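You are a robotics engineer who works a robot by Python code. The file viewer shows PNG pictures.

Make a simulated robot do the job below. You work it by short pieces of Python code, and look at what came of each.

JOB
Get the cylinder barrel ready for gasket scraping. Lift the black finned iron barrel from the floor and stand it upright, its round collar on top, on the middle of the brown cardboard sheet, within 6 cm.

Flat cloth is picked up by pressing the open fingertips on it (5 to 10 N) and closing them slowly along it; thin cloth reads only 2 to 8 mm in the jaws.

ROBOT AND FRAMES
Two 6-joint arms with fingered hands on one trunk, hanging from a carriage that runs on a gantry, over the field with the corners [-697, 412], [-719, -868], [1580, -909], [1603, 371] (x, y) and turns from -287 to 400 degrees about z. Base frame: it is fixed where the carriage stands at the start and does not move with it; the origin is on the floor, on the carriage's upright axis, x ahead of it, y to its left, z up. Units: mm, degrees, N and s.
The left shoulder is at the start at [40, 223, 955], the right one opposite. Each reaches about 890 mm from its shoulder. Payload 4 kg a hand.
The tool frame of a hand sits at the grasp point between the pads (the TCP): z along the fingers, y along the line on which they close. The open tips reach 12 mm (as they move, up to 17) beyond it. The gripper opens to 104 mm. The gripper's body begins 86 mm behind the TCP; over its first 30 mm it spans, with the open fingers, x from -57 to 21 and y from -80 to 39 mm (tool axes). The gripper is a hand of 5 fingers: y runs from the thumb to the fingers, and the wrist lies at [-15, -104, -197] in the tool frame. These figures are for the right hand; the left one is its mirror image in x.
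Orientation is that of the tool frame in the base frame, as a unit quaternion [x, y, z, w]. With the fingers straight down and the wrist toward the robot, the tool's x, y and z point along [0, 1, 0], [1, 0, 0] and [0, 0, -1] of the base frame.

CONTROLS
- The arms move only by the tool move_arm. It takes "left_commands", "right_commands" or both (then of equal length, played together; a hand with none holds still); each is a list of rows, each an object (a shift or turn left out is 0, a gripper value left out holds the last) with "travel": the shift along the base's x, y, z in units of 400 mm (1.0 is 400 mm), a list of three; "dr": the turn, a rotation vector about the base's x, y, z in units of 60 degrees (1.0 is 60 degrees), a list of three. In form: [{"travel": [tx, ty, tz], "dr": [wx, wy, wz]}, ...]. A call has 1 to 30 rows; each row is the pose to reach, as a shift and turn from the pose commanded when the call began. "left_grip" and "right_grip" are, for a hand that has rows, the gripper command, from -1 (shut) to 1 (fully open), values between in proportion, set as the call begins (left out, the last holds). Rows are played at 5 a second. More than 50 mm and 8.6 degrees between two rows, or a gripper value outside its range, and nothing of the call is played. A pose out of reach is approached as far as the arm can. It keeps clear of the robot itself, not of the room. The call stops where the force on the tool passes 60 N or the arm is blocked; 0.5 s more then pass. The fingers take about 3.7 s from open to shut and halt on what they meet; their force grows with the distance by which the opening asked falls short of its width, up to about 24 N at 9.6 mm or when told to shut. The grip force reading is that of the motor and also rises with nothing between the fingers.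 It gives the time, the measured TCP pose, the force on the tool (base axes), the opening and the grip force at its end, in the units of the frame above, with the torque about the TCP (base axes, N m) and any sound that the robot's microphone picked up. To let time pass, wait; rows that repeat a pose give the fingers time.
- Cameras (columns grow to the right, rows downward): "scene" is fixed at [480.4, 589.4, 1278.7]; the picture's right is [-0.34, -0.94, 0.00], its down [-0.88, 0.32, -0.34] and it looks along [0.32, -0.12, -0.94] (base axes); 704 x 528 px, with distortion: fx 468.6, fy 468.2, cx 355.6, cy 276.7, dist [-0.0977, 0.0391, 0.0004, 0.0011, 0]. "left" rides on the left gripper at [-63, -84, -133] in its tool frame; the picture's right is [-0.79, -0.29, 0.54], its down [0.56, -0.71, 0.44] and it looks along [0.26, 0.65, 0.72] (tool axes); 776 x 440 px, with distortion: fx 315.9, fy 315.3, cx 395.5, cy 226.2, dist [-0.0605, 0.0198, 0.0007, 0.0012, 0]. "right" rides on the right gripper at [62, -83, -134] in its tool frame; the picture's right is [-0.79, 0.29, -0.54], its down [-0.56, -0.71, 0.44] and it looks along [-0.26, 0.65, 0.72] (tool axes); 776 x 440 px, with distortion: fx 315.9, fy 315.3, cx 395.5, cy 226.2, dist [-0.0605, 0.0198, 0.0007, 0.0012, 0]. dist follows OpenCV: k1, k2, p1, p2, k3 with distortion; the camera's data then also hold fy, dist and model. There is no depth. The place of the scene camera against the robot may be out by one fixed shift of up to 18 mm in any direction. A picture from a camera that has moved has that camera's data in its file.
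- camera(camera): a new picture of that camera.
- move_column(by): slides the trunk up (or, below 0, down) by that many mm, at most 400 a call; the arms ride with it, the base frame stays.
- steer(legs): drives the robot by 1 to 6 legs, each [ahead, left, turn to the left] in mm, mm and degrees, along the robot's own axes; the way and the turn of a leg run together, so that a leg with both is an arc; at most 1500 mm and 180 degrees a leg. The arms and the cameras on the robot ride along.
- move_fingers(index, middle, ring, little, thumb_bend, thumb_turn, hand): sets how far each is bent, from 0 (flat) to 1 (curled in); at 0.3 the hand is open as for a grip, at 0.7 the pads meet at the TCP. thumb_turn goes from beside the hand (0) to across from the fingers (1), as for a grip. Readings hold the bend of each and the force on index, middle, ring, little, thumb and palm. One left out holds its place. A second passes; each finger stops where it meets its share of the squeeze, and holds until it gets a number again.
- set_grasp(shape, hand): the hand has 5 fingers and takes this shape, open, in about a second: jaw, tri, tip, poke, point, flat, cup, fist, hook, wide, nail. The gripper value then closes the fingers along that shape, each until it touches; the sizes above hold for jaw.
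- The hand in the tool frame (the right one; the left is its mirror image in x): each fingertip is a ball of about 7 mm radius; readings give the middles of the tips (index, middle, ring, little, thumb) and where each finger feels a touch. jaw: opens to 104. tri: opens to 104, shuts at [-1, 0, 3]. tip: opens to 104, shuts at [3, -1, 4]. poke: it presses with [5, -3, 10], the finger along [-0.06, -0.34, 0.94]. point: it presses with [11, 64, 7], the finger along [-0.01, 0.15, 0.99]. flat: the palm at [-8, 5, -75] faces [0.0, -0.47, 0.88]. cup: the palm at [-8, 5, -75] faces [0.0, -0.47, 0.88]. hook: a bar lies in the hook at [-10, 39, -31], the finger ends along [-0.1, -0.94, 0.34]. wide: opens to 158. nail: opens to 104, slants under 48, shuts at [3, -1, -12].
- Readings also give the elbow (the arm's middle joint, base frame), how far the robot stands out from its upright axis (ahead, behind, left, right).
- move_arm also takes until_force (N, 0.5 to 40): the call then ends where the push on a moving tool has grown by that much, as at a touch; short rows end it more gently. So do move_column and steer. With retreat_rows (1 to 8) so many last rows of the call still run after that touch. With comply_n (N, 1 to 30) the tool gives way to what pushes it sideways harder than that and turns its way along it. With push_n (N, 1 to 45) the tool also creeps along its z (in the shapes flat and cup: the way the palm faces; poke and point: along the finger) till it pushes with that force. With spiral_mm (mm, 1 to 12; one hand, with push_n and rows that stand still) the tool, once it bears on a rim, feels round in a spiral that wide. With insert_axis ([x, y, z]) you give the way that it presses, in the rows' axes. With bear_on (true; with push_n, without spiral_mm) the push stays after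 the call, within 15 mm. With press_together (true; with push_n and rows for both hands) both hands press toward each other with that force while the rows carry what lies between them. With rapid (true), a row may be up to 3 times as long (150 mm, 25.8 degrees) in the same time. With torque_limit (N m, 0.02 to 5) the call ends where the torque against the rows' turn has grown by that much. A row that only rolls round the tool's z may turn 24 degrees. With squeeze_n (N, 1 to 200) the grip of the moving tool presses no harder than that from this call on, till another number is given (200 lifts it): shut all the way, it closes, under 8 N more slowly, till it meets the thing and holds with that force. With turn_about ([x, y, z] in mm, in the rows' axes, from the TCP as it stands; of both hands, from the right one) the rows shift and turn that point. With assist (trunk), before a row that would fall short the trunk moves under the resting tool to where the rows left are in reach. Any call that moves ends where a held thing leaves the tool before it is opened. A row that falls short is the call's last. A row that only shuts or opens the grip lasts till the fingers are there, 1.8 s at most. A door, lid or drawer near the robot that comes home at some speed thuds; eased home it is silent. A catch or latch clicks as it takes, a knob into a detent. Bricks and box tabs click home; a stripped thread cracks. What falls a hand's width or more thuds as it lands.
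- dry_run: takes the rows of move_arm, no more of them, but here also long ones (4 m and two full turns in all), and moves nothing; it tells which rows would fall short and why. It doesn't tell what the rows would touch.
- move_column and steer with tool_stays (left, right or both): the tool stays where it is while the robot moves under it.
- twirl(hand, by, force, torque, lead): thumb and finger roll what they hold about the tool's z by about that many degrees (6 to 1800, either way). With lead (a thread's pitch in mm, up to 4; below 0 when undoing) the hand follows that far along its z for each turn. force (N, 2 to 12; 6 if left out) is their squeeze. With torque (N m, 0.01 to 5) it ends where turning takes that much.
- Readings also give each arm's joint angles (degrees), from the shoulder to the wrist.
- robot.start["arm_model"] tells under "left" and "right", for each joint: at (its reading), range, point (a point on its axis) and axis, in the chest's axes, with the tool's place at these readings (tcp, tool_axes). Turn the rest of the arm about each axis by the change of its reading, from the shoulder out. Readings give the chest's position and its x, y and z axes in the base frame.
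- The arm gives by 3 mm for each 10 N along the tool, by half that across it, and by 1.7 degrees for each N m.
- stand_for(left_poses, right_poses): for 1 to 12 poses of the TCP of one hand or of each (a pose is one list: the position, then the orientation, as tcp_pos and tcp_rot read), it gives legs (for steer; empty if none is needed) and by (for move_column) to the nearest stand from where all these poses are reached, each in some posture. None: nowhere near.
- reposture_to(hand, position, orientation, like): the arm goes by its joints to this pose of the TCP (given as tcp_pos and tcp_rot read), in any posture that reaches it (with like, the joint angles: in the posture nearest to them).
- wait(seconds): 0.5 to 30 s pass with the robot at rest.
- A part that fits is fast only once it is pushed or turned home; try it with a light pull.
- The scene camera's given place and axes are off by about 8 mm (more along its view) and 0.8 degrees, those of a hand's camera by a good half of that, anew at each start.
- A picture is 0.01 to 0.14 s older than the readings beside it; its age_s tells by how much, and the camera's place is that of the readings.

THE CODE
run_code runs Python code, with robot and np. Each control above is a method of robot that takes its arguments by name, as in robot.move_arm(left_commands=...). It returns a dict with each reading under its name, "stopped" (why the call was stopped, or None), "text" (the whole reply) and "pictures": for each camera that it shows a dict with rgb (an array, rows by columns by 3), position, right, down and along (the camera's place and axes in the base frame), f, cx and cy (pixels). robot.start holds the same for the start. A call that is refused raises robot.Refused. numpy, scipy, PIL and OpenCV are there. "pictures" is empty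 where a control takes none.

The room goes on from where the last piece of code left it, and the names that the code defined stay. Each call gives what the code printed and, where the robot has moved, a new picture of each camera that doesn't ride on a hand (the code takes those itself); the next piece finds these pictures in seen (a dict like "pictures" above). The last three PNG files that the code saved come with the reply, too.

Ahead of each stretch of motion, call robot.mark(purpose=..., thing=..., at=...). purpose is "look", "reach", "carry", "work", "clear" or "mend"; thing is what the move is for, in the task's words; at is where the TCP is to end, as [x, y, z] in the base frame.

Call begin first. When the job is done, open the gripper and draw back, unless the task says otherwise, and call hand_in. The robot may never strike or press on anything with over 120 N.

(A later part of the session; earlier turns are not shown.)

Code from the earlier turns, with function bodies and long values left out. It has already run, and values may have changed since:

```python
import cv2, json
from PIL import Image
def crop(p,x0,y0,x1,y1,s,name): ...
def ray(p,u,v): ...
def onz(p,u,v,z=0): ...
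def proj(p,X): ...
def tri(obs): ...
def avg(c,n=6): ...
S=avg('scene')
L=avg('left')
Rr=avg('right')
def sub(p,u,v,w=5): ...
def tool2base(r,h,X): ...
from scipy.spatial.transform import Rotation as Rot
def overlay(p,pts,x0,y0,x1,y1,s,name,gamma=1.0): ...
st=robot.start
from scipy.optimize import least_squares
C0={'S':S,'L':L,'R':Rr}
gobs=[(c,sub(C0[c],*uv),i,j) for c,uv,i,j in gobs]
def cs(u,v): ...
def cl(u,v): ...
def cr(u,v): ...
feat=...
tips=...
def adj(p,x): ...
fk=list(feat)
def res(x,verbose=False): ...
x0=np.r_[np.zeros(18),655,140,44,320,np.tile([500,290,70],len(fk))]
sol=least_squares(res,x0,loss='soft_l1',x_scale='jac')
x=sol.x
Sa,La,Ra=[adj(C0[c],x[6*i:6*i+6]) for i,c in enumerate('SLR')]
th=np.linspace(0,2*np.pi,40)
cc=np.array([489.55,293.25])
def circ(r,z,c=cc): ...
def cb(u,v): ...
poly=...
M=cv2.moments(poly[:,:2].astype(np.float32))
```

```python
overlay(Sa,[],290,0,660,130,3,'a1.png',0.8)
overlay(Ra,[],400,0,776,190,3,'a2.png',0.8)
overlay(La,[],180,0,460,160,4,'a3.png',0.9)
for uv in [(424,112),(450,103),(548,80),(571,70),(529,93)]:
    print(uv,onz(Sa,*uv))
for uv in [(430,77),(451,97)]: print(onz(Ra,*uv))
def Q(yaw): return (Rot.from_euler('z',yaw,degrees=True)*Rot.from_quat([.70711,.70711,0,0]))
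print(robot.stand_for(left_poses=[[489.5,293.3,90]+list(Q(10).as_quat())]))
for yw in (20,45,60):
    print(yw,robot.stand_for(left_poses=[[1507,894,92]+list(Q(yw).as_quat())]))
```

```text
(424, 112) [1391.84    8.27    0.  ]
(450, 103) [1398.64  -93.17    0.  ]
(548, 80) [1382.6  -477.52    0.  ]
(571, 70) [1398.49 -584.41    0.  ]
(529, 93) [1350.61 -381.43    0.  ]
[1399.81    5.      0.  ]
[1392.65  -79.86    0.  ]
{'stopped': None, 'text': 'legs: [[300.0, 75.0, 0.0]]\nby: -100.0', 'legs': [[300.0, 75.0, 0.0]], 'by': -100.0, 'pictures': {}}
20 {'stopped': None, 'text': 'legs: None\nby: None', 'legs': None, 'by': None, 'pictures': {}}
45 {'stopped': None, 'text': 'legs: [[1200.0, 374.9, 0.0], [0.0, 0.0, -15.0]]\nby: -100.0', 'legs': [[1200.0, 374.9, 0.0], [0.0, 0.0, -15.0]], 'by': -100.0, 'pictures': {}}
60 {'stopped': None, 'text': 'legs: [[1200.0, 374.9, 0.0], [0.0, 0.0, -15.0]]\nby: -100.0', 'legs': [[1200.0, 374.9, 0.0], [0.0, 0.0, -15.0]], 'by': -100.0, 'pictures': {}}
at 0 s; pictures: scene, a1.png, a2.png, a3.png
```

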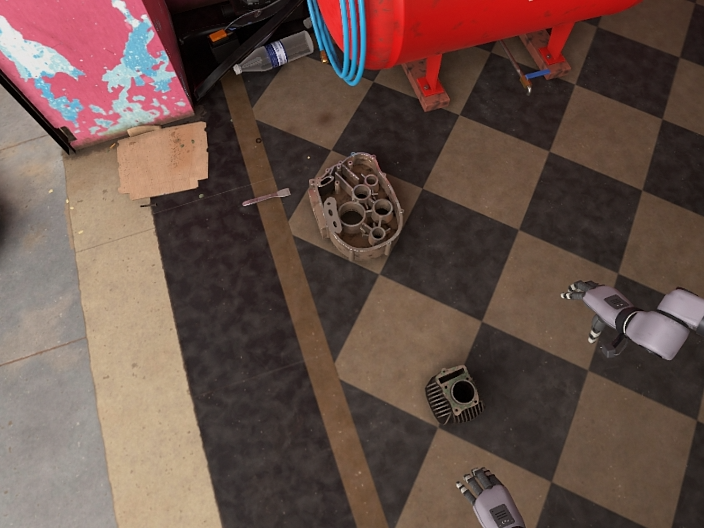

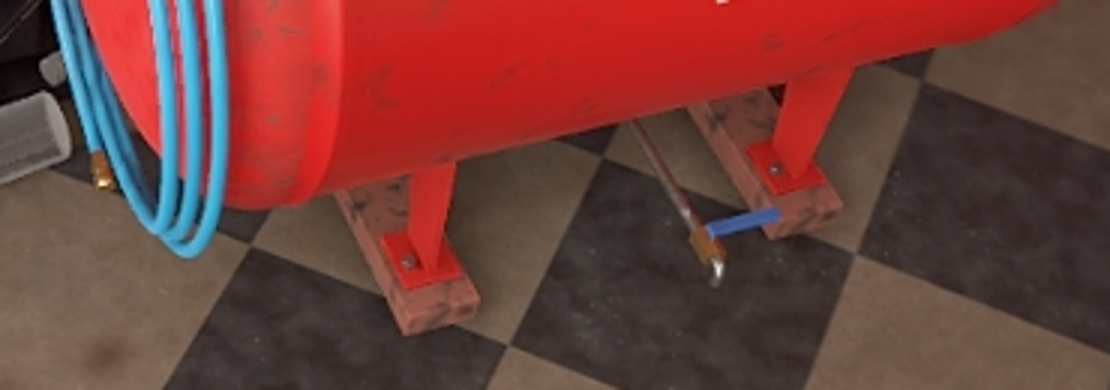

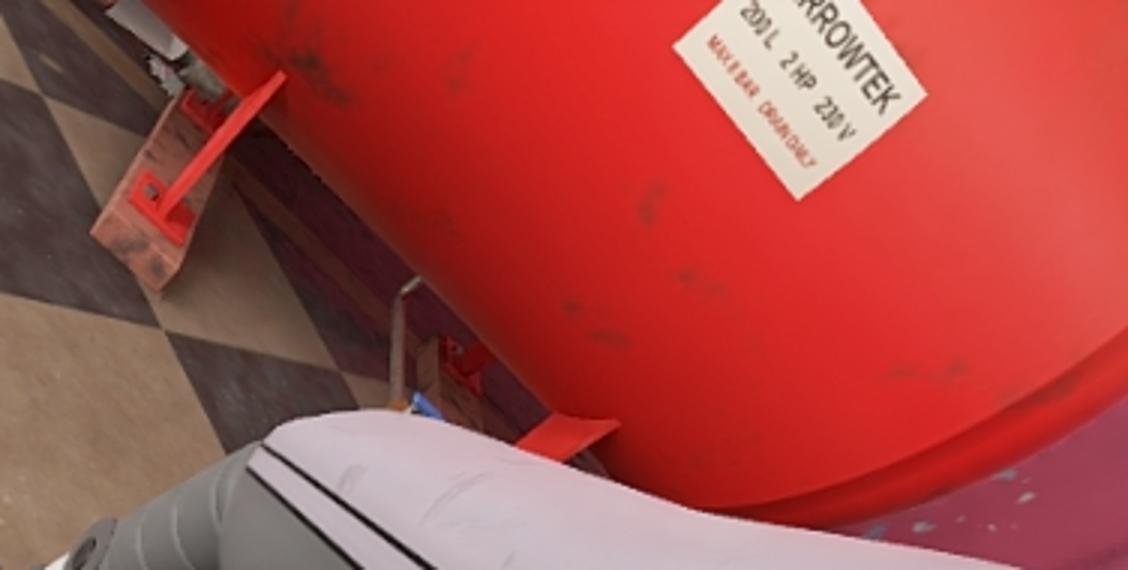

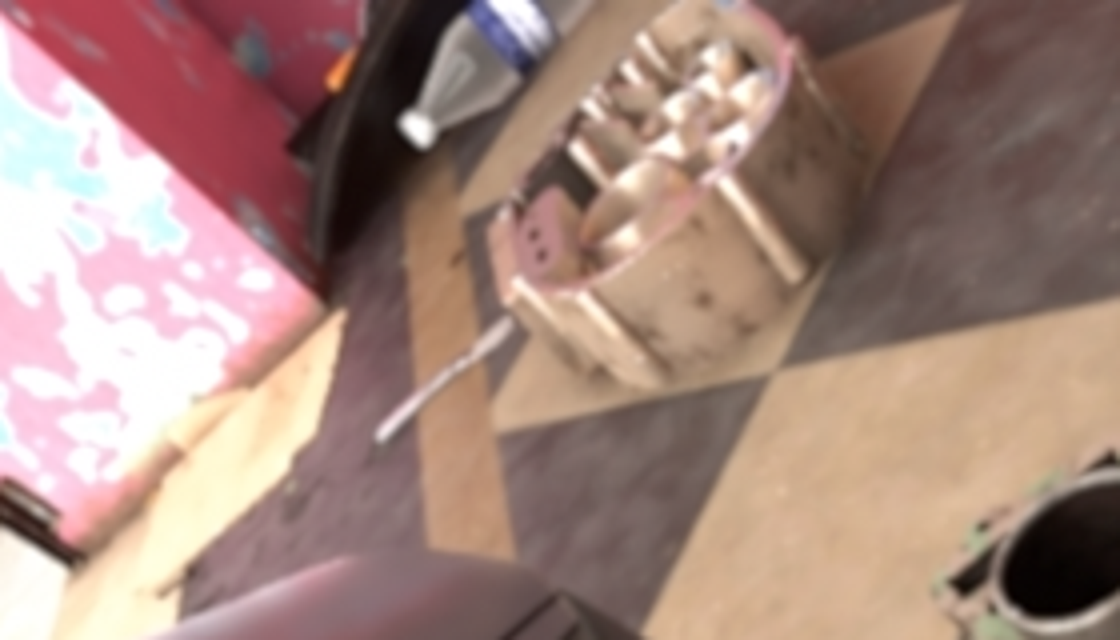

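```python
print('label',tri([(Sa,530,1),(Ra,624,15.3)]))
print('leg top',tri([(Sa,290+450/3,160/3),(Ra,400+286/3,78/3)]))
# tank silhouettes
for uv in [(400,64),(480,44),(580,20)]:
    o,d=ray(Sa,*uv);print('S',o,d/d[0])
for uv in [(460,13),(520,75),(570,124)]:
    o,d=ray(Ra,*uv);print('R',o,d/d[0])
for uv in [(352,86),(364,30),(345,30),(310,10)]:
    o,d=ray(Sa,*uv);print('hose',[o+d*(xx-o[0])/d[0] for xx in (1350,1450,1550)])
AM=st['arm_model']
def fkin(h,q):
    m=AM[h];T=np.eye(4);pts=[]
    for i in range(7):
        a=np.array(m['axis'][i]);p=np.array(m['point'][i])
        pts.append(T[:3,:3]@p+T[:3,3])
        if np.linalg.norm(a)<.5: continue
        R=Rot.from_rotvec(a/np.linalg.norm(a)*np.radians(q[i]-m['at'][i])).as_matrix()
        A=np.eye(4);A[:3,:3]=R;A[:3,3]=p-R@p;T=T@A
    return T[:3,:3]@np.array(m['tcp'])+T[:3,3],T[:3,:3]@np.array(m['tool_axes']).T,pts
def ik(h,p,R,q0=None):
    m=AM[h];idx=[0,1,3,4,5,6];q0=np.array(m['at'] if q0 is None else q0,float)
    def f(v):
        q=q0.copy();q[idx]=v;t,Rm,_=fkin(h,q)
        return np.r_[t-p,300*Rot.from_matrix(Rm@R.as_matrix().T).as_rotvec()]
    rg=np.array(m['range'])[idx]
    s=least_squares(f,q0[idx],bounds=(rg[:,0],rg[:,1]));q=q0.copy();q[idx]=s.x
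    return q,np.linalg.norm(s.fun),fkin(h,q)[2][3]
np.set_printoptions(precision=1,suppress=True)
for yw in (0,10,25):
    print('pick',yw,ik('left',np.array([489.5,293.3,90-835]),Q(yw)))
for cx,hd,yw in [(1150,0,45),(1200,0,45),(1200,-15,50),(1150,-15,45),(1250,-20,60),(1200,10,45)]:
    p=Rot.from_euler('z',-hd,degrees=True).apply([1507-cx,894-370,93-835])
    print('place',cx,hd,yw,p,ik('left',p,Q(yw-hd)))
for p in ([258,-369,228],[120,-250,260],[100,-300,280],[150,-230,280],[60,-280,280]):
    print('right',p,ik('right',np.array(p)-[0,0,955],Q(0)),ik('right',np.array(p)-[0,0,955],Q(0),[-24,13,0,78,-22,-17,9]))
```

```text
label (array([1354.1 , -225.49,  410.44]), [np.float64(1.5589470064963622), np.float64(1.5589470064963404)])
leg top (array([1444.8 ,  -41.72,  200.32]), [np.float64(3.44265316171987), np.float64(3.442653161719784)])
S [ 464.33  600.15 1298.01] [ 1.   -0.51 -1.12]
S [ 464.33  600.15 1298.01] [ 1.   -0.79 -1.13]
S [ 464.33  600.15 1298.01] [ 1.   -1.18 -1.13]
R [467.78  77.83 413.67] [ 1.   -0.03 -0.25]
R [467.78  77.83 413.67] [ 1.   -0.27 -0.26]
R [467.78  77.83 413.67] [ 1.   -0.5  -0.26]
hose [array([1350.  ,  285.44,  269.  ]), array([1450.  ,  249.9 ,  152.81]), array([1550.  ,  214.37,   36.63])]
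hose [array([1350.  ,  254.18,  452.21]), array([1450.  ,  215.11,  356.71]), array([1550.  ,  176.05,  261.21])]
hose [array([1350.  ,  303.29,  466.82]), array([1450.  ,  269.77,  372.97]), array([1550.  ,  236.25,  279.12])]
hose [array([1350.  ,  384.94,  546.79]), array([1450.  ,  360.64,  461.97]), array([1550.  ,  336.35,  377.15])]
pick 0 (array([ 19.2,   2.1,   0. ,  29.4,  10.1, -11.8,  -9.2]), np.float64(1.4451218724093753e-13), array([ 181.4,  235.9, -314.9]))
pick 10 (array([  18.4,    9.2,    0. ,   19.6, -124. ,    3.1,  134.9]), np.float64(3.2105772919017683), array([ 175.8,  277.9, -312.8]))
pick 25 (array([ 20.3,   3.5,   0. ,  14.1, -88.8, -11.4, 110.1]), np.float64(1.7633818807101624e-13), array([ 187.7,  243.8, -311.6]))
place 1150 0 45 [ 357.  524. -742.] (array([  4. ,  19. ,   0. ,  29.1, -46.9, -10.5,  92.7]), np.float64(2.6743280049248983e-13), array([  92.9,  334.9, -322.5]))
place 1200 0 45 [ 307.  524. -742.] (array([ -6. ,  19.8,   0. ,  40.3, -42. , -12.6,  91. ]), np.float64(4.218311260394361e-13), array([  35.9,  339.6, -325.1]))
place 1200 -15 50 [ 160.9  585.6 -742. ] (array([-21.2,  25.2,   0. ,  43.8, -48.7, -16.6, 123.1]), np.float64(2.8738265987447114e-13), array([ -44.4,  369.7, -301.1]))
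place 1150 -15 45 [ 209.2  598.5 -742. ] (array([-13.3,  26.3,   0. ,  35.8, -52.1, -11.3, 120.2]), np.float64(4.511263201176249e-13), array([  -1.5,  375.2, -307.3]))
place 1250 -20 60 [  62.3  580.3 -742. ] (array([-31.2,  23.9,   0. ,  49.3, -44.8, -24.1, 135.1]), np.float64(2.623367068604361e-13), array([ -97.4,  362.2, -284.7]))
place 1200 10 45 [ 393.3  462.7 -742. ] (array([  5. ,  14.2,   0. ,  33.6, -41.1, -11.2,  76.2]), np.float64(3.3139292360888616e-13), array([  99.3,  307.6, -329.6]))
right [258, -369, 228] (array([  13.6,   22.2,    0. ,    2. ,  136.2,  -36.6, -130.2]), np.float64(86.83574946144105), array([ 144.3, -352.8, -302.7])) (array([-24.2,  13.1,   0. ,  77.8,  21.7, -17.1,  -9.3]), np.float64(2.4907662247099303e-13), array([ -69.9, -300.7, -318.1]))
right [120, -250, 260] (array([-45.7,   0.4,   0. ,  82.6, -50.8,   0.1,  51.2]), np.float64(3.347320932781486e-13), array([-185. , -225.3, -262.1])) (array([-45.8,  -3.2,   0. ,  91.8,  -2.6,  -9. ,  -0.6]), np.float64(5.169520288267808e-13), array([-185.3, -203.5, -261.2]))
right [100, -300, 280] (array([ -51.9,   23.9,    0. ,   98.2,  164. ,    8.2, -140.3]), np.float64(16.553140746811085), array([-189.1, -362.1, -217.9])) (array([-50.6,   4.9,   0. ,  95.8,   1.4,  -8.2,   3.5]), np.float64(3.2293314669581993e-12), array([-205.6, -252.6, -241.1]))
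right [150, -230, 280] (array([-45.1,   4.6,   0. ,  83.8, -93.9,   0.7,  98.5]), np.float64(10.073130903048876), array([-181.4, -250.4, -263.7])) (array([-44.7,  -6.9,   0. ,  97.3,  -3.7, -15.6,  -3.3]), np.float64(8.221816351324388e-13), array([-178.7, -181.3, -264.1]))
right [60, -280, 280] (array([-54.4,   1.9,   0. ,  91.6, -15.6,  -0.2,  17.5]), np.float64(4.747566881875732e-13), array([-222.1, -234.5, -224.8])) (array([-54.4,   1.9,   0. ,  91.6, -15.6,  -0.2,  17.5]), np.float64(3.4049447819625497e-13), array([-222.1, -234.5, -224.8]))
at 0 s; pictures: none, as the robot has not moved
```

```python
def ease(n): 
    t=np.arange(1,n+1)/n; return t*t*(3-2*t)
def row(p0,R0,p,R): return {'travel':list((np.array(p)-p0)/400),'dr':list(np.degrees((R*R0.inv()).as_rotvec())/60)}
def pose(r,h): return np.array(r[h+'_tcp_pos']),Rot.from_quat(r[h+'_tcp_rot'])
def line(p0,R0,p1,R1,n):
    rv=(R1*R0.inv()).as_rotvec()
    return [row(p0,R0,p0+(np.array(p1)-p0)*s,Rot.from_rotvec(rv*s)*R0) for s in ease(n)]
qa=np.array(AM['right']['at']);qb=np.array([-50,5,0,90,140,23,-137.])
n=20
t0,Rm0,_=fkin('right',qa);R0=Rot.from_matrix(Rm0)
rr=[]
for s in ease(n):
    q=qa+(qb-qa)*s; q[3]+=22*np.sin(np.pi*s)
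    t,Rm,pts=fkin('right',q);rr.append(row(t0,R0,t,Rot.from_matrix(Rm)));print(t+[0,0,955],Rm[:,2],pts[3]+[0,0,955])
p0,Rl0=pose(st,'left')
lr=line(p0,Rl0,[489.5,291.3,265],Q(0),n)
print(robot.dry_run(left_commands=lr,right_commands=rr)['text'])
```

```text
[550.   17.4 281.4] [ 0.  0. -1.] [ 253.6 -127.   701.1]
[552.2  11.  280.1] [ 0.  0. -1.] [ 246.1 -129.5  694. ]
[554.7   0.  278.5] [ 0.1  0.  -1. ] [ 233.6 -133.6  683.2]
[556.  -15.6 277.5] [ 0.1  0.  -1. ] [ 216.3 -139.   670.1]
[554.1 -35.6 277.4] [ 0.1  0.  -1. ] [ 194.2 -145.5  655.8]
[546.7 -59.2 278.2] [ 0.2 -0.  -1. ] [ 167.4 -152.9  641.7]
[532.  -84.9 279.1] [ 0.2 -0.  -1. ] [ 136.5 -161.2  629.1]
[ 508.8 -111.   279.1] [ 0.2 -0.  -1. ] [ 102.  -170.1  619.3]
[ 476.7 -135.6  276.7] [ 0.2 -0.1 -1. ] [  65.  -179.4  613.2]
[ 436.2 -157.7  270.9] [ 0.2 -0.1 -1. ] [  26.7 -188.9  611.5]
[ 388.1 -176.9  261.6] [ 0.2 -0.1 -1. ] [ -11.7 -198.5  614.3]
[ 333.8 -193.2  249.8] [ 0.2 -0.1 -1. ] [ -48.7 -207.8  621.5]
[ 275.3 -207.3  237.2] [ 0.1 -0.2 -1. ] [ -83.2 -216.8  632.3]
[ 215.  -219.5  226.1] [ 0.  -0.2 -1. ] [-114.2 -225.3  645.9]
[ 156.2 -230.2  217.9] [-0.  -0.2 -1. ] [-141.  -232.9  661. ]
[ 102.3 -239.4  213.4] [-0.1 -0.2 -1. ] [-163.2 -239.6  676.1]
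[  56.5 -247.   212.1] [-0.2 -0.2 -1. ] [-180.5 -245.1  690. ]
[  21.4 -252.7  212.8] [-0.2 -0.2 -1. ] [-193.  -249.3  701.3]
[  -0.8 -256.3  214.1] [-0.2 -0.2 -0.9] [-200.6 -252.   708.8]
[  -8.6 -257.6  214.7] [-0.2 -0.2 -0.9] [-203.2 -252.9  711.5]
right hand would fall short: row 5, 6, 7, 8, 9, 10, 11, 12, 13, 14, 15, 16, 17, 18, 19, 20 (row 5: joint 3 at its end (1 is at the shoulder); short by 10.0 mm and 2.0 degrees; another posture of the arm reaches the last pose; with assist the robot looks for a place from which the rows are in reach)
left fingertips at the last pose, as now bent (base frame): [[547.0, 280.0, 262.0], [548.0, 301.0, 261.0], [548.0, 322.0, 265.0], [544.0, 346.0, 283.0], [430.0, 291.0, 263.0]]
right fingertips at the last pose, as now bent (base frame): [[48.0, -258.0, 196.0], [46.0, -278.0, 200.0], [45.0, -297.0, 210.0], [43.0, -316.0, 233.0], [-66.0, -248.0, 225.0]]
at 0 s; pictures: scene
```

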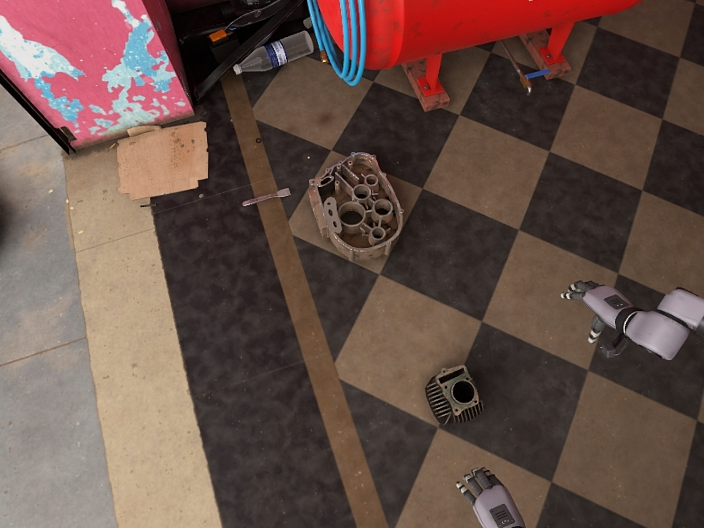

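```python
pr0,Rr0=pose(st,'right')
for tgt,Rt in [([100,-290,300],Q(0)),([100,-290,300],Q(-20)),([100,-290,300],Q(20)),([100,-290,300],Rot.from_euler('y',10,degrees=True)*Q(0))]:
    rr=line(pr0,Rr0,tgt,Rt,20)
    print(robot.dry_run(left_commands=lr,right_commands=rr)['text'].split('\n')[0])
```

```text
right hand would fall short: row 2, 3, 4, 5, 6, 7, 8, 9, 10, 11, 12, 13, 14, 15, 16, 17, 18, 19, 20 (row 2: joint 3 at its end (1 is at the shoulder); short by 5.0 mm and 0.0 degrees; another posture of the arm reaches the last pose; with assist the robot looks for a place from which the rows are in reach)
right hand would fall short: row 2, 3, 4, 5, 6, 7, 8, 9, 10, 11, 12, 13, 14, 15, 16, 17, 18, 19, 20 (row 2: joint 3 at its end (1 is at the shoulder); short by 5.0 mm and 0.0 degrees; another posture of the arm reaches the last pose; with assist the robot looks for a place from which the rows are in reach)
right hand would fall short: row 2, 3, 4, 5, 6, 7, 8, 9, 10, 11, 12, 13, 14, 15, 16, 17, 18, 19, 20 (row 2: joint 3 at its end (1 is at the shoulder); short by 6.0 mm and 0.0 degrees; another posture of the arm reaches the last pose; with assist the robot looks for a place from which the rows are in reach)
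right hand would fall short: row 2, 3, 4, 5, 6, 7, 8, 9, 10, 11, 12, 13, 14, 15, 16, 17, 18, 19, 20 (row 2: joint 3 at its end (1 is at the shoulder); short by 5.0 mm and 0.0 degrees; another posture of the arm reaches the last pose; with assist the robot looks for a place from which the rows are in reach)
at 0 s; pictures: scene
```

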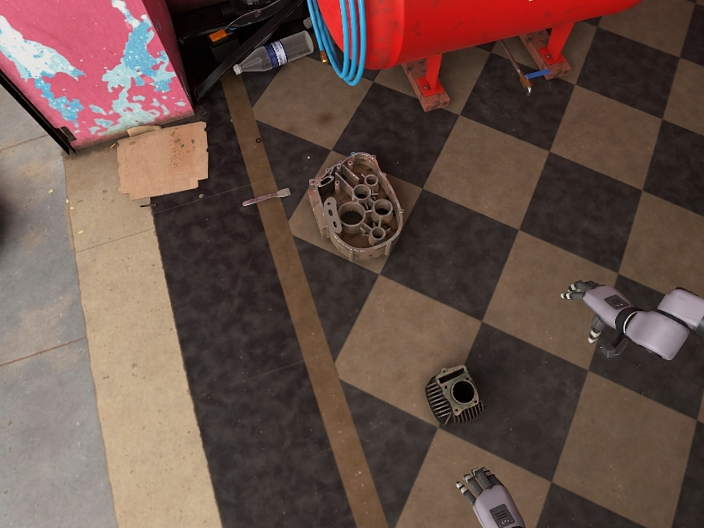

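```python
qr,e,el=ik('right',np.array([110,-300,310-955.]),Q(0),[-50,5,0,96,1,-8,3]);print(qr,e,el)
robot.mark(purpose='clear',thing='idle right hand, drawn in to clear the compressor on the drive',at=[110,-300,310])
r=robot.reposture_to(hand='right',position=[110,-300,310],orientation=[float(v) for v in Q(0).as_quat()],like=[float(v) for v in qr])
print(r['stopped'],r['right_tcp_pos'],r['right_joint angles'])
if not r['stopped']:
    p0,Rl0=pose(r,'left')
    robot.mark(purpose='reach',thing='cylinder barrel',at=[489.5,291.3,91])
    r=robot.move_arm(left_commands=line(p0,Rl0,[489.5,291.3,262],Q(0),10))
    print(r['text'])
    L1=avg('left',4)
    overlay(L1,circ(31,91.7),0,0,776,440,1,'a1.png')
```

```text
[-53.2   5.6   0.  103.1  -0.1 -12.9   5.7] 3.2353345224000917e-12 [-216.1 -256.6 -229.4]
None [110.1, -299.5, 309.6] [-53.3, 5.5, 0.0, 103.1, -1.0, -12.8, 6.6]
time: 6.3
left_tcp_pos: [487.1, 290.5, 260.5]
left_tcp_rot: [0.707, 0.707, 0.0, 0.001]
left_ft_force: [-0.6, 0.2, -0.4]
left_wrist_torque: [0.0, -0.05, 0.01]
left_grip_width: 103.6
left_gripper_force: 0.1
left_shape: jaw
left_bend: [0.3, 0.3, 0.3, 0.3, 0.3, 0.98]
left_finger forces: [0.1, 0.0, 0.0, 0.1, 0.1, 0.0]
left_fingertips: [[-11.1, 57.1, 3.1], [10.2, 59.4, 4.0], [30.6, 59.0, -0.6], [55.0, 54.6, -18.7], [0.0, -59.0, 2.0]]
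left_joint angles: [8.1, 2.2, 0.0, 56.8, 4.0, -28.0, -2.5]
left_elbow: [118.0, 234.0, 615.6]
right_tcp_pos: [110.1, -299.9, 309.5]
right_tcp_rot: [0.708, 0.706, 0.0, 0.0]
right_ft_force: [0.1, 0.1, 0.0]
right_wrist_torque: [0.01, -0.01, 0.03]
right_grip_width: 103.6
right_gripper_force: 0.1
right_shape: jaw
right_bend: [0.3, 0.3, 0.3, 0.3, 0.3, 0.98]
right_finger forces: [0.1, 0.0, 0.0, 0.0, 0.0, 0.0]
right_fingertips: [[10.6, 58.4, 2.7], [-9.7, 58.9, 4.0], [-31.0, 58.8, 0.3], [-55.5, 55.2, -17.9], [0.1, -59.0, 1.7]]
right_joint angles: [-53.2, 5.5, 0.0, 103.0, -0.9, -12.8, 6.6]
right_elbow: [-216.1, -256.1, 726.4]
left joints allow a turn about the tool's z of: [60.0, -80.0]
trunk travel left (down, up): [-128.0, 672.0]
robot x, y, heading: [2.6, 0.3, -0.2]
stands out: [564.0, 288.0, 353.0, 363.0]
chest position: [0.3, -0.3, 955.0]
chest axes: [[1.0, 0.0, 0.0], [0.0, 1.0, 0.0], [0.0, 0.0, 1.0]]
at 6 s; pictures: scene, a1.png
```

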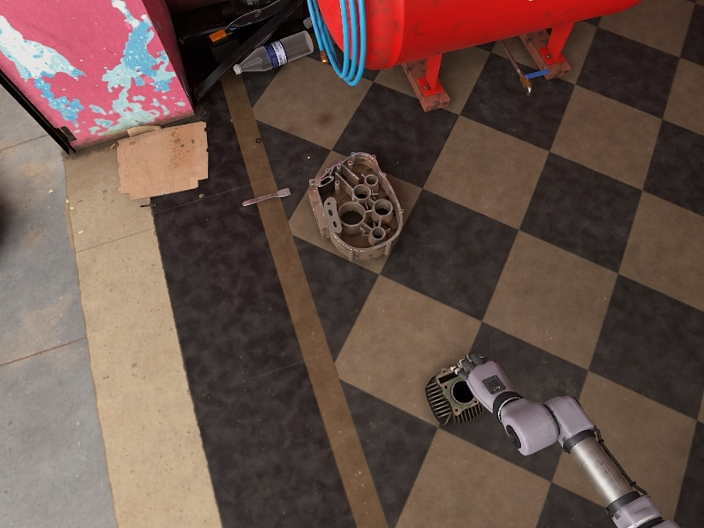

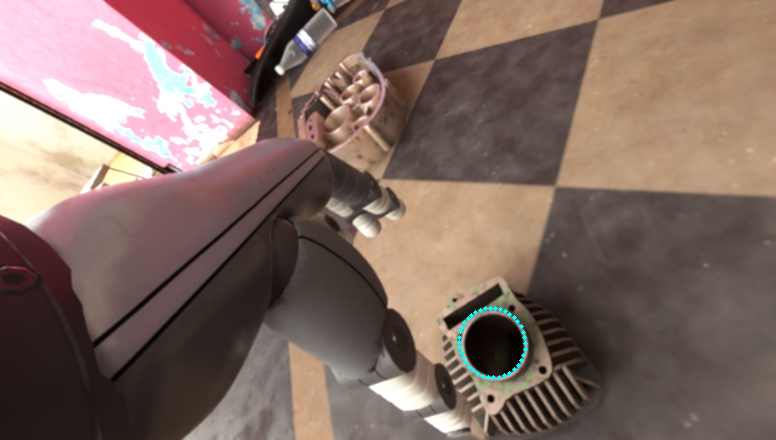

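```python
rc=robot.camera(camera='left');print(rc.get('left_tcp_pos'),rc['pictures']['left']['position'])
L1=avg('left',5)
L1a=adj(L1,x[6:12])
overlay(L1a,circ(31,91.7)+[x[22+3*n:25+3*n] for n in range(5)],425,265,615,440,5,'a1.png',0.8)
ox,oy,a,pt=x[18:22];a=np.radians(a)
e1=pt*np.array([np.cos(a),np.sin(a),0]);e2=pt*np.array([-np.sin(a),np.cos(a),0])
for i,j in [(0,0),(0,-1),(1,-1)]:
    u=proj(L1a,np.array([ox,oy,0])+i*e1+j*e2)[0];print(u,sub(L1,*u))
```

```text
None [402.8 228.5 393.1]
[555.  186.8] [554.6 185.9]
[596.5  20. ] [597.9  18.9]
[433.8  60.4] [434.7  59. ]
at 6 s; pictures: a1.png
```

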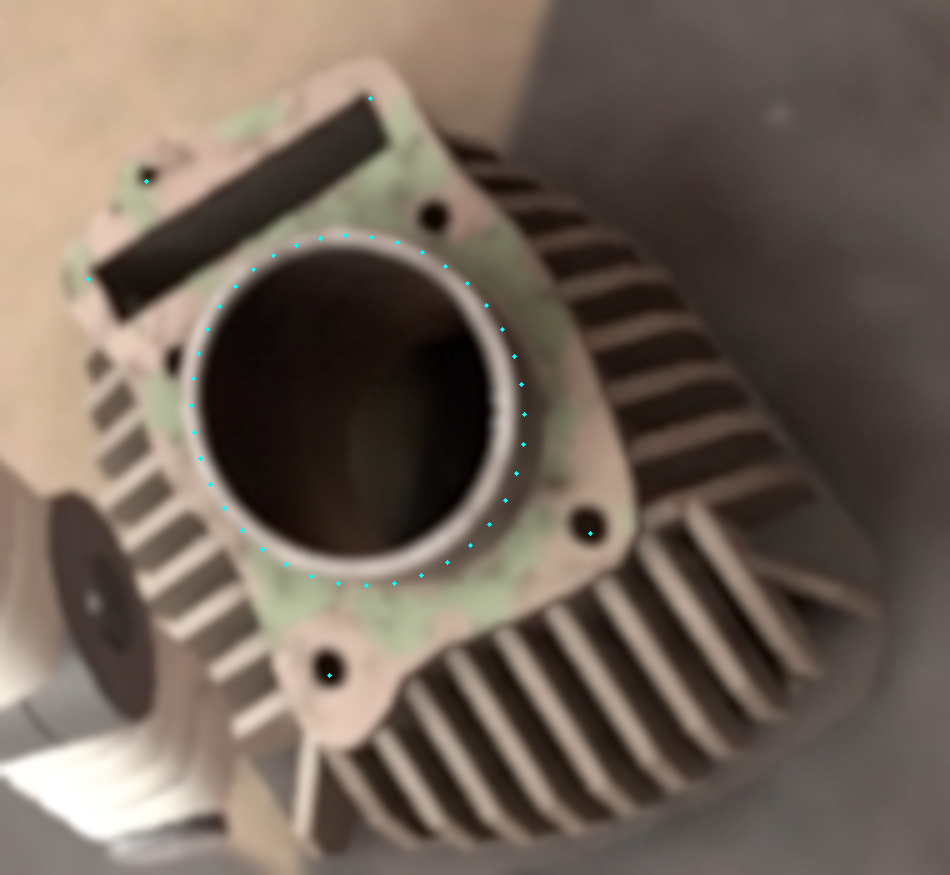

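```python
def show(r):
    print('stopped',r['stopped'],'t',r['time'])
    for k in r:
        if k.startswith('left') or k in('robot x, y, heading','chest position','stands out','trunk travel left (down, up)','right_tcp_pos') or 'sound' in k: print(' ',k,r[k])
robot.mark(purpose='reach',thing='cylinder barrel',at=[490,291.5,91])
r=robot.move_column(by=-122);show(r)
p0,Rl0=pose(r,'left')
rows=line(p0,Rl0,[490,291.5,91],Rl0,5)
d=robot.dry_run(left_commands=rows)['text'];print(d)
if not r['stopped'] and 'fall short' not in d:
    r=robot.move_arm(left_commands=rows+[rows[-1]],left_grip=0.65);show(r)
L2=avg('left',4);L2a=adj(L2,x[6:12])
overlay(L2a,circ(31,91.7),280,140,580,440,3,'a1.png',0.8)
```

```text
stopped None t 8.3
  left_tcp_pos [488.5, 291.0, 140.0]
  left_tcp_rot [0.707, 0.707, 0.0, 0.001]
  left_ft_force [0.3, -0.7, -0.4]
  left_wrist_torque [0.0, -0.02, 0.0]
  left_grip_width 103.6
  left_gripper_force 0.1
  left_shape jaw
  left_bend [0.3, 0.3, 0.3, 0.3, 0.3, 0.98]
  left_finger forces [0.0, 0.0, 0.1, 0.1, 0.0, 0.0]
  left_fingertips [[-11.1, 57.1, 3.1], [10.2, 59.4, 4.0], [30.6, 59.0, -0.6], [55.0, 54.6, -18.7], [0.0, -59.0, 2.0]]
  left_joint angles [8.1, 2.2, 0.0, 56.8, 4.0, -27.9, -2.5]
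  left_elbow [118.9, 233.6, 496.3]
  right_tcp_pos [110.2, -299.9, 188.1]
  trunk travel left (down, up) [-6.0, 794.0]
  robot x, y, heading [2.6, 0.3, -0.2]
  stands out [564.0, 288.0, 353.0, 363.0]
  chest position [0.1, -0.7, 832.2]
every row is in reach
left fingertips at the last pose, as now bent (base frame): [[547.0, 280.0, 87.0], [549.0, 301.0, 86.0], [549.0, 322.0, 90.0], [545.0, 346.0, 108.0], [431.0, 292.0, 88.0]]
stopped None t 10.4
  left_tcp_pos [490.0, 291.2, 91.1]
  left_tcp_rot [0.707, 0.707, 0.0, 0.001]
  left_ft_force [-0.8, 0.4, -0.3]
  left_wrist_torque [-0.01, 0.01, -0.01]
  left_grip_width 86.4
  left_gripper_force 0.1
  left_shape jaw
  left_bend [0.37, 0.37, 0.37, 0.37, 0.37, 0.98]
  left_finger forces [0.0, 0.0, 0.0, 0.1, 0.0, 0.0]
  left_fingertips [[-10.5, 50.0, 3.6], [9.6, 49.8, 4.4], [29.5, 50.0, -0.1], [53.2, 48.0, -15.1], [-0.1, -50.8, 3.0]]
  left_joint angles [17.9, 2.0, 0.0, 32.0, 8.4, -13.0, -7.5]
  left_elbow [172.9, 233.6, 512.1]
  right_tcp_pos [110.1, -299.8, 187.9]
  left joints allow a turn about the tool's z of [0.0, 0.0]
  trunk travel left (down, up) [-6.0, 794.0]
  robot x, y, heading [2.6, 0.3, -0.2]
  stands out [563.0, 288.0, 354.0, 363.0]
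  chest position [-0.0, -0.7, 832.2]
at 10 s; pictures: scene, a1.png
```

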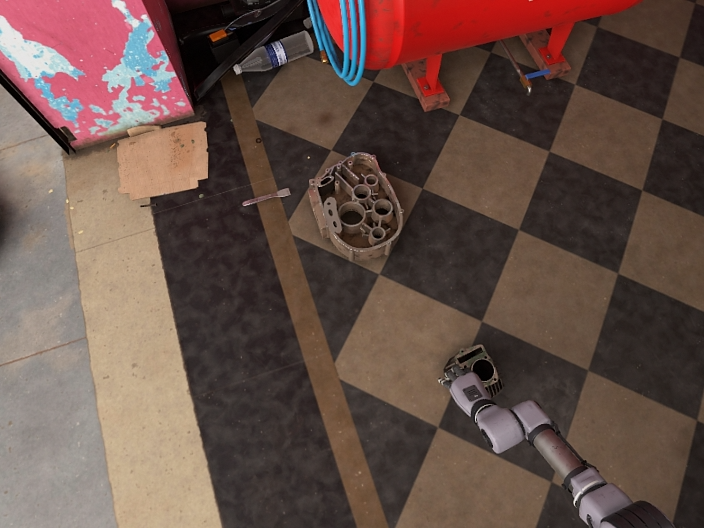

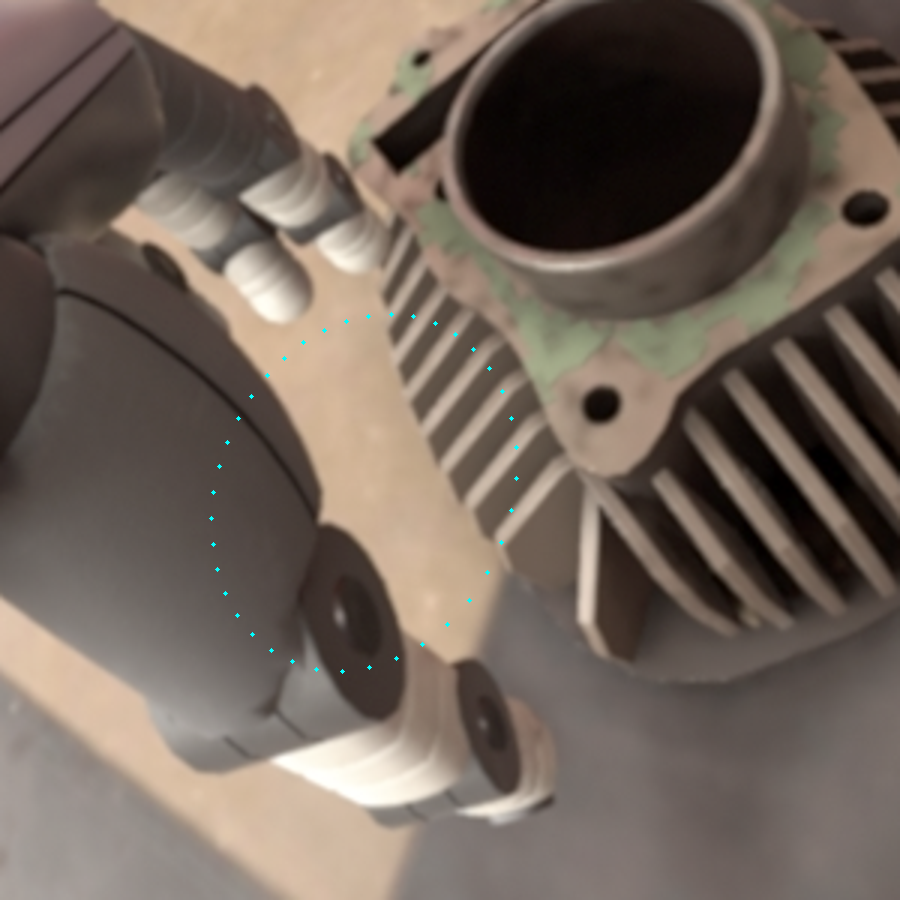

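```python
print(r['text'])
S2=avg('scene',5);S2a=adj(S2,x[0:6])
L2=avg('left',5);L2a=adj(L2,x[6:12])
overlay(S2a,[],425,325,525,425,9,'a1.png',0.8)
overlay(L2a,[],380,90,660,380,3,'a2.png',0.8)
df=np.abs(S2['rgb'].astype(int)-S['rgb'].astype(int)).sum(2)
Image.fromarray(np.clip(df*3,0,255).astype(np.uint8)).save('a3.png')
```

```text
time: 10.4
left_tcp_pos: [490.0, 291.2, 91.1]
left_tcp_rot: [0.707, 0.707, 0.0, 0.001]
left_ft_force: [-0.8, 0.4, -0.3]
left_wrist_torque: [-0.01, 0.01, -0.01]
left_grip_width: 86.4
left_gripper_force: 0.1
left_shape: jaw
left_bend: [0.37, 0.37, 0.37, 0.37, 0.37, 0.98]
left_finger forces: [0.0, 0.0, 0.0, 0.1, 0.0, 0.0]
left_fingertips: [[-10.5, 50.0, 3.6], [9.6, 49.8, 4.4], [29.5, 50.0, -0.1], [53.2, 48.0, -15.1], [-0.1, -50.8, 3.0]]
left_joint angles: [17.9, 2.0, 0.0, 32.0, 8.4, -13.0, -7.5]
left_elbow: [172.9, 233.6, 512.1]
right_tcp_pos: [110.1, -299.8, 187.9]
right_tcp_rot: [0.708, 0.706, 0.0, 0.0]
right_ft_force: [-0.6, 0.2, -0.2]
right_wrist_torque: [-0.01, -0.04, 0.0]
right_grip_width: 103.6
right_gripper_force: 0.2
right_shape: jaw
right_bend: [0.3, 0.3, 0.3, 0.3, 0.3, 0.98]
right_finger forces: [0.0, 0.0, 0.0, 0.0, 0.0, 0.0]
right_fingertips: [[10.6, 58.4, 2.7], [-9.7, 58.9, 4.0], [-31.0, 58.8, 0.3], [-55.5, 55.2, -17.9], [0.1, -59.0, 1.7]]
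right_joint angles: [-53.2, 5.5, 0.0, 103.0, -0.9, -12.8, 6.6]
right_elbow: [-215.7, -255.6, 605.2]
left joints allow a turn about the tool's z of: [0.0, 0.0]
trunk travel left (down, up): [-6.0, 794.0]
robot x, y, heading: [2.6, 0.3, -0.2]
stands out: [563.0, 288.0, 354.0, 363.0]
chest position: [-0.0, -0.7, 832.2]
chest axes: [[1.0, 0.0, 0.0], [0.0, 1.0, 0.0], [0.0, 0.0, 1.0]]
at 10 s; pictures: a1.png, a2.png, a3.png
```

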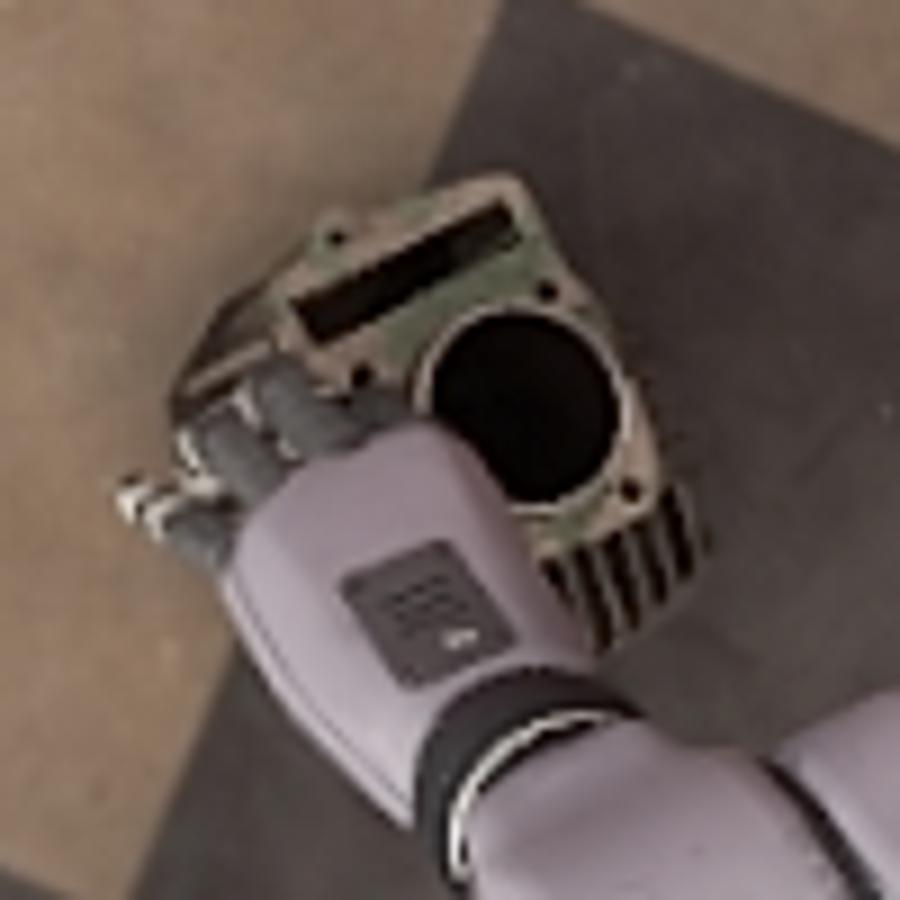

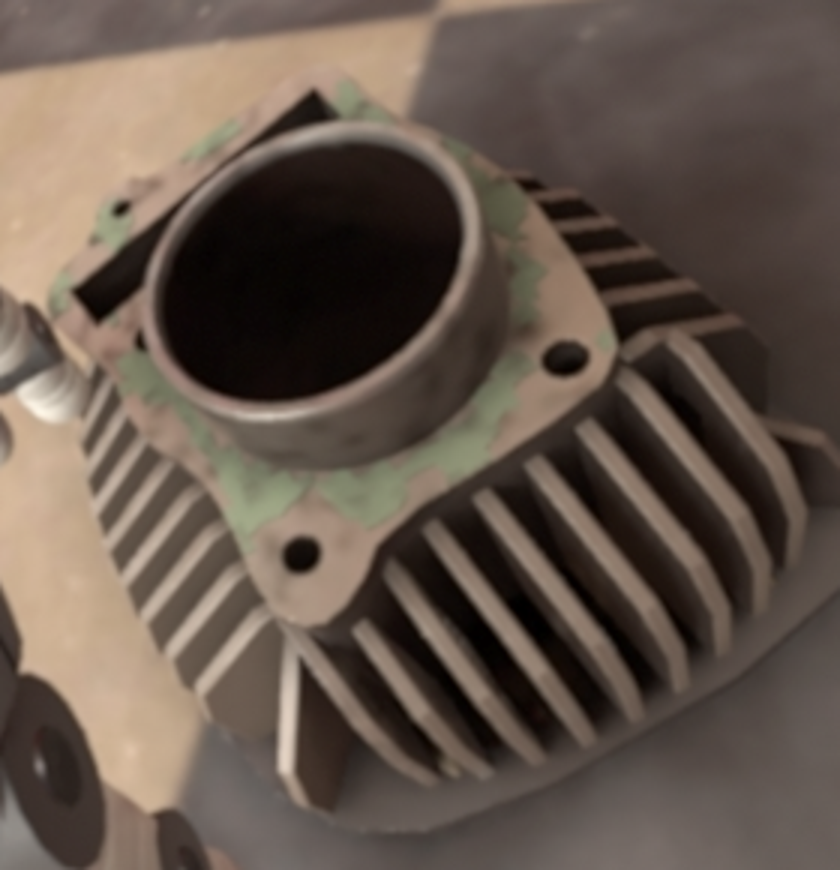

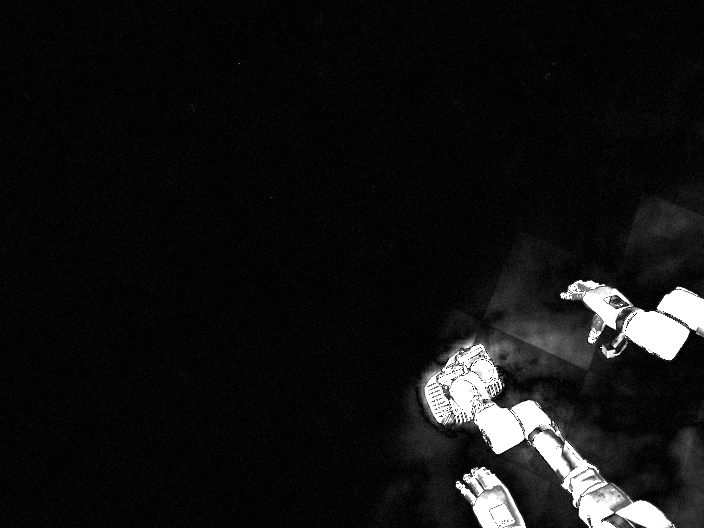

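```python
def cs2(u,v): return (425+u/9-.5,325+v/9-.5)
def cl2(u,v): return (380+u/3-.5,90+v/3-.5)
def cl1(u,v): return (425+u/5-.5,265+v/5-.5)
V={'S':(S,0),'L':(L,1),'R':(Rr,2),'L1':(L1,1),'L2':(L2,1)}
g2=list(gobs)+[('L1',sub(L1,555,186),0,0),('L1',sub(L1,598,19),0,-1),('L1',sub(L1,434.7,59),1,-1),('L2',sub(L2,*cl2(437,15)),0,0)]
f2={k:list(v) for k,v in feat.items() if k!='collar'}
f2['h1'].append(('L1',cl1(328,667)));f2['h2'].append(('L1',cl1(587,525)));f2['ear'].append(('L1',cl1(148,176)));f2['slotR'].append(('L1',cl1(367,92)));f2['slotL'].append(('L1',cl1(91,273)))
f2['n_h2']=[('S',cs2(628,491)),('L2',cl2(565,358))]
f2['n_ear']=[('S',cs2(335,237)),('L2',cl2(122,208))]
f2['n_slotR']=[('S',cs2(502,199)),('L2',cl2(316,88))]
f2['n_slotL']=[('S',cs2(288,302)),('L2',cl2(72,291))]
fk2=list(f2)
def res2(y,verbose=False):
    C={c:adj(p,y[6*i:6*i+6]) for c,(p,i) in V.items()}
    r=list(y[0:3]/12)+list(y[3:6]/.5)+list(y[6:9]/3)+list(y[9:12]/.3)+list(y[12:15]/3)+list(y[15:18]/.3)
    ox,oy,a,pt=y[18:22];a=np.radians(a)
    e1=pt*np.array([np.cos(a),np.sin(a),0]);e2=pt*np.array([-np.sin(a),np.cos(a),0])
    for c,uv,i,j in g2:
        e=proj(C[c],np.array([ox,oy,0])+i*e1+j*e2)[0]-uv; r+=list(e/.4)
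    for n,k in enumerate(fk2):
        for c,uv in f2[k]:
            e=proj(C[c],y[22+3*n:25+3*n])[0]-uv; r+=list(e/.6)
    for c,uv,X in tips:
        e=proj(C[c],X)[0]-uv; r+=list(e/1.5)
    return np.array(r)
y=least_squares(res2,np.r_[x[:22],np.tile([500,290,70],len(fk2))],loss='soft_l1',x_scale='jac').x
print(y[:18].reshape(3,6),np.abs(res2(y)).max())
for n,k in enumerate(fk2): print(k,y[22+3*n:25+3*n])
Sb=adj(S2,y[:6]);L2b=adj(L2,y[6:12])
rim=[(145,315),(175,215),(250,148),(345,121),(430,143),(480,230),(450,325),(370,398),(270,424),(185,395)]
for z in (88,90,92,94):
    pts=np.array([onz(L2b,*cl2(*uv),z)[:2] for uv in rim])
    s=least_squares(lambda c:np.linalg.norm(pts-c[:2],axis=1)-c[2],[520,230,31]);print(z,s.x,np.abs(s.fun).max(),onz(Sb,*cs2(523,407),z))
overlay(L2b,tool2base(r,'left',r['left_fingertips']),280,140,580,440,3,'a1.png',0.8)
```

```text
[[-14.9  12.9  25.7  -0.3  -0.   -0.1]
 [  3.6   0.4   4.5   0.3   0.1   0.1]
 [  0.8  -1.9  -1.4  -0.1   0.1  -0.3]] 3.19394351954827
h1 [454.6 325.9  71.4]
h2 [456.9 270.7  71.7]
ear [557.3 316.4  73.2]
slotR [548.6 265.   71.4]
slotL [544.8 338.2  72.2]
n_h2 [491.2 198.8  73.4]
n_ear [589.9 249.1  72.2]
n_slotR [582.8 197.2  71.9]
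n_slotL [577.2 269.8  71.6]
88 [529.3 224.6  32.6] 0.9114351071809175 [523.4 223.   88. ]
90 [527.6 224.7  32.2] 0.898277611170343 [523.3 223.7  90. ]
92 [525.9 224.8  31.7] 0.8851201292877171 [523.2 224.3  92. ]
94 [524.2 224.8  31.2] 0.8719626597541463 [523.1 224.9  94. ]
at 10 s; pictures: a1.png
```

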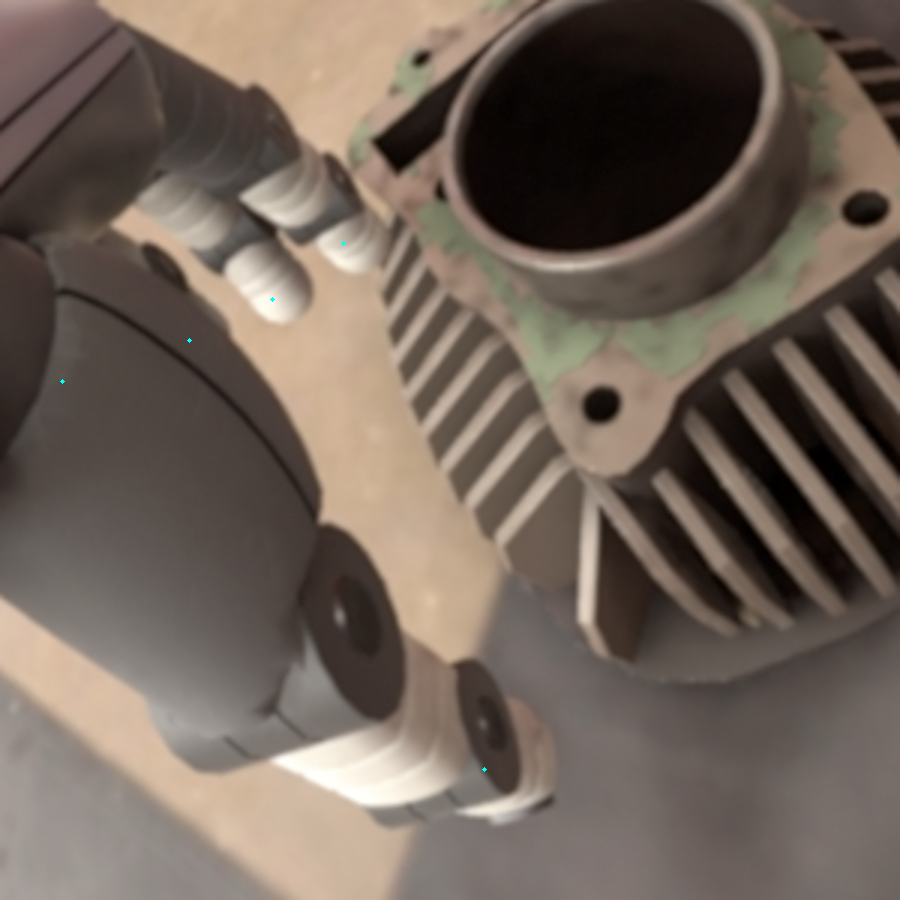

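```python
G=np.array([524.5,223.0,87.])
robot.mark(purpose='reach',thing='cylinder barrel, at its new place',at=[float(v) for v in G])
r=robot.steer(legs=[[45,0,0]]);show(r)
L3=avg('left',3);L3b=adj(L3,y[6:12]);cn=np.array([524.5,224.7])
overlay(L3b,circ(31.3,93,cn),330,120,690,440,3,'a1.png',0.8)
p0,Rl0=pose(r,'left')
rows=line(p0,Rl0,G,Rl0,6)
print(robot.dry_run(left_commands=rows)['text'])
```

```text
stopped None t 11.9
  left_tcp_pos [538.0, 292.0, 92.9]
  left_tcp_rot [0.707, 0.707, 0.0, 0.001]
  left_ft_force [1.0, 0.2, -0.6]
  left_wrist_torque [0.0, 0.01, -0.01]
  left_grip_width 86.5
  left_gripper_force 0.1
  left_shape jaw
  left_bend [0.37, 0.37, 0.37, 0.37, 0.37, 0.98]
  left_finger forces [0.0, 0.0, 0.0, 0.0, 0.0, 0.1]
  left_fingertips [[-10.5, 50.0, 3.6], [9.6, 49.8, 4.4], [29.5, 50.0, -0.1], [53.2, 48.0, -15.1], [-0.1, -50.8, 3.0]]
  left_joint angles [18.0, 2.0, 0.0, 32.0, 8.3, -13.1, -7.5]
  left_elbow [219.0, 235.8, 516.7]
  right_tcp_pos [159.0, -299.2, 188.4]
  trunk travel left (down, up) [-6.0, 794.0]
  robot x, y, heading [44.9, 0.7, -0.2]
  stands out [566.0, 286.0, 354.0, 363.0]
  chest position [46.3, 0.5, 833.3]
every row is in reach
left fingertips at the last pose, as now bent (base frame): [[572.0, 213.0, 81.0], [572.0, 233.0, 81.0], [572.0, 253.0, 85.0], [570.0, 276.0, 100.0], [471.0, 223.0, 82.0]]
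at 12 s; pictures: scene, a1.png
```

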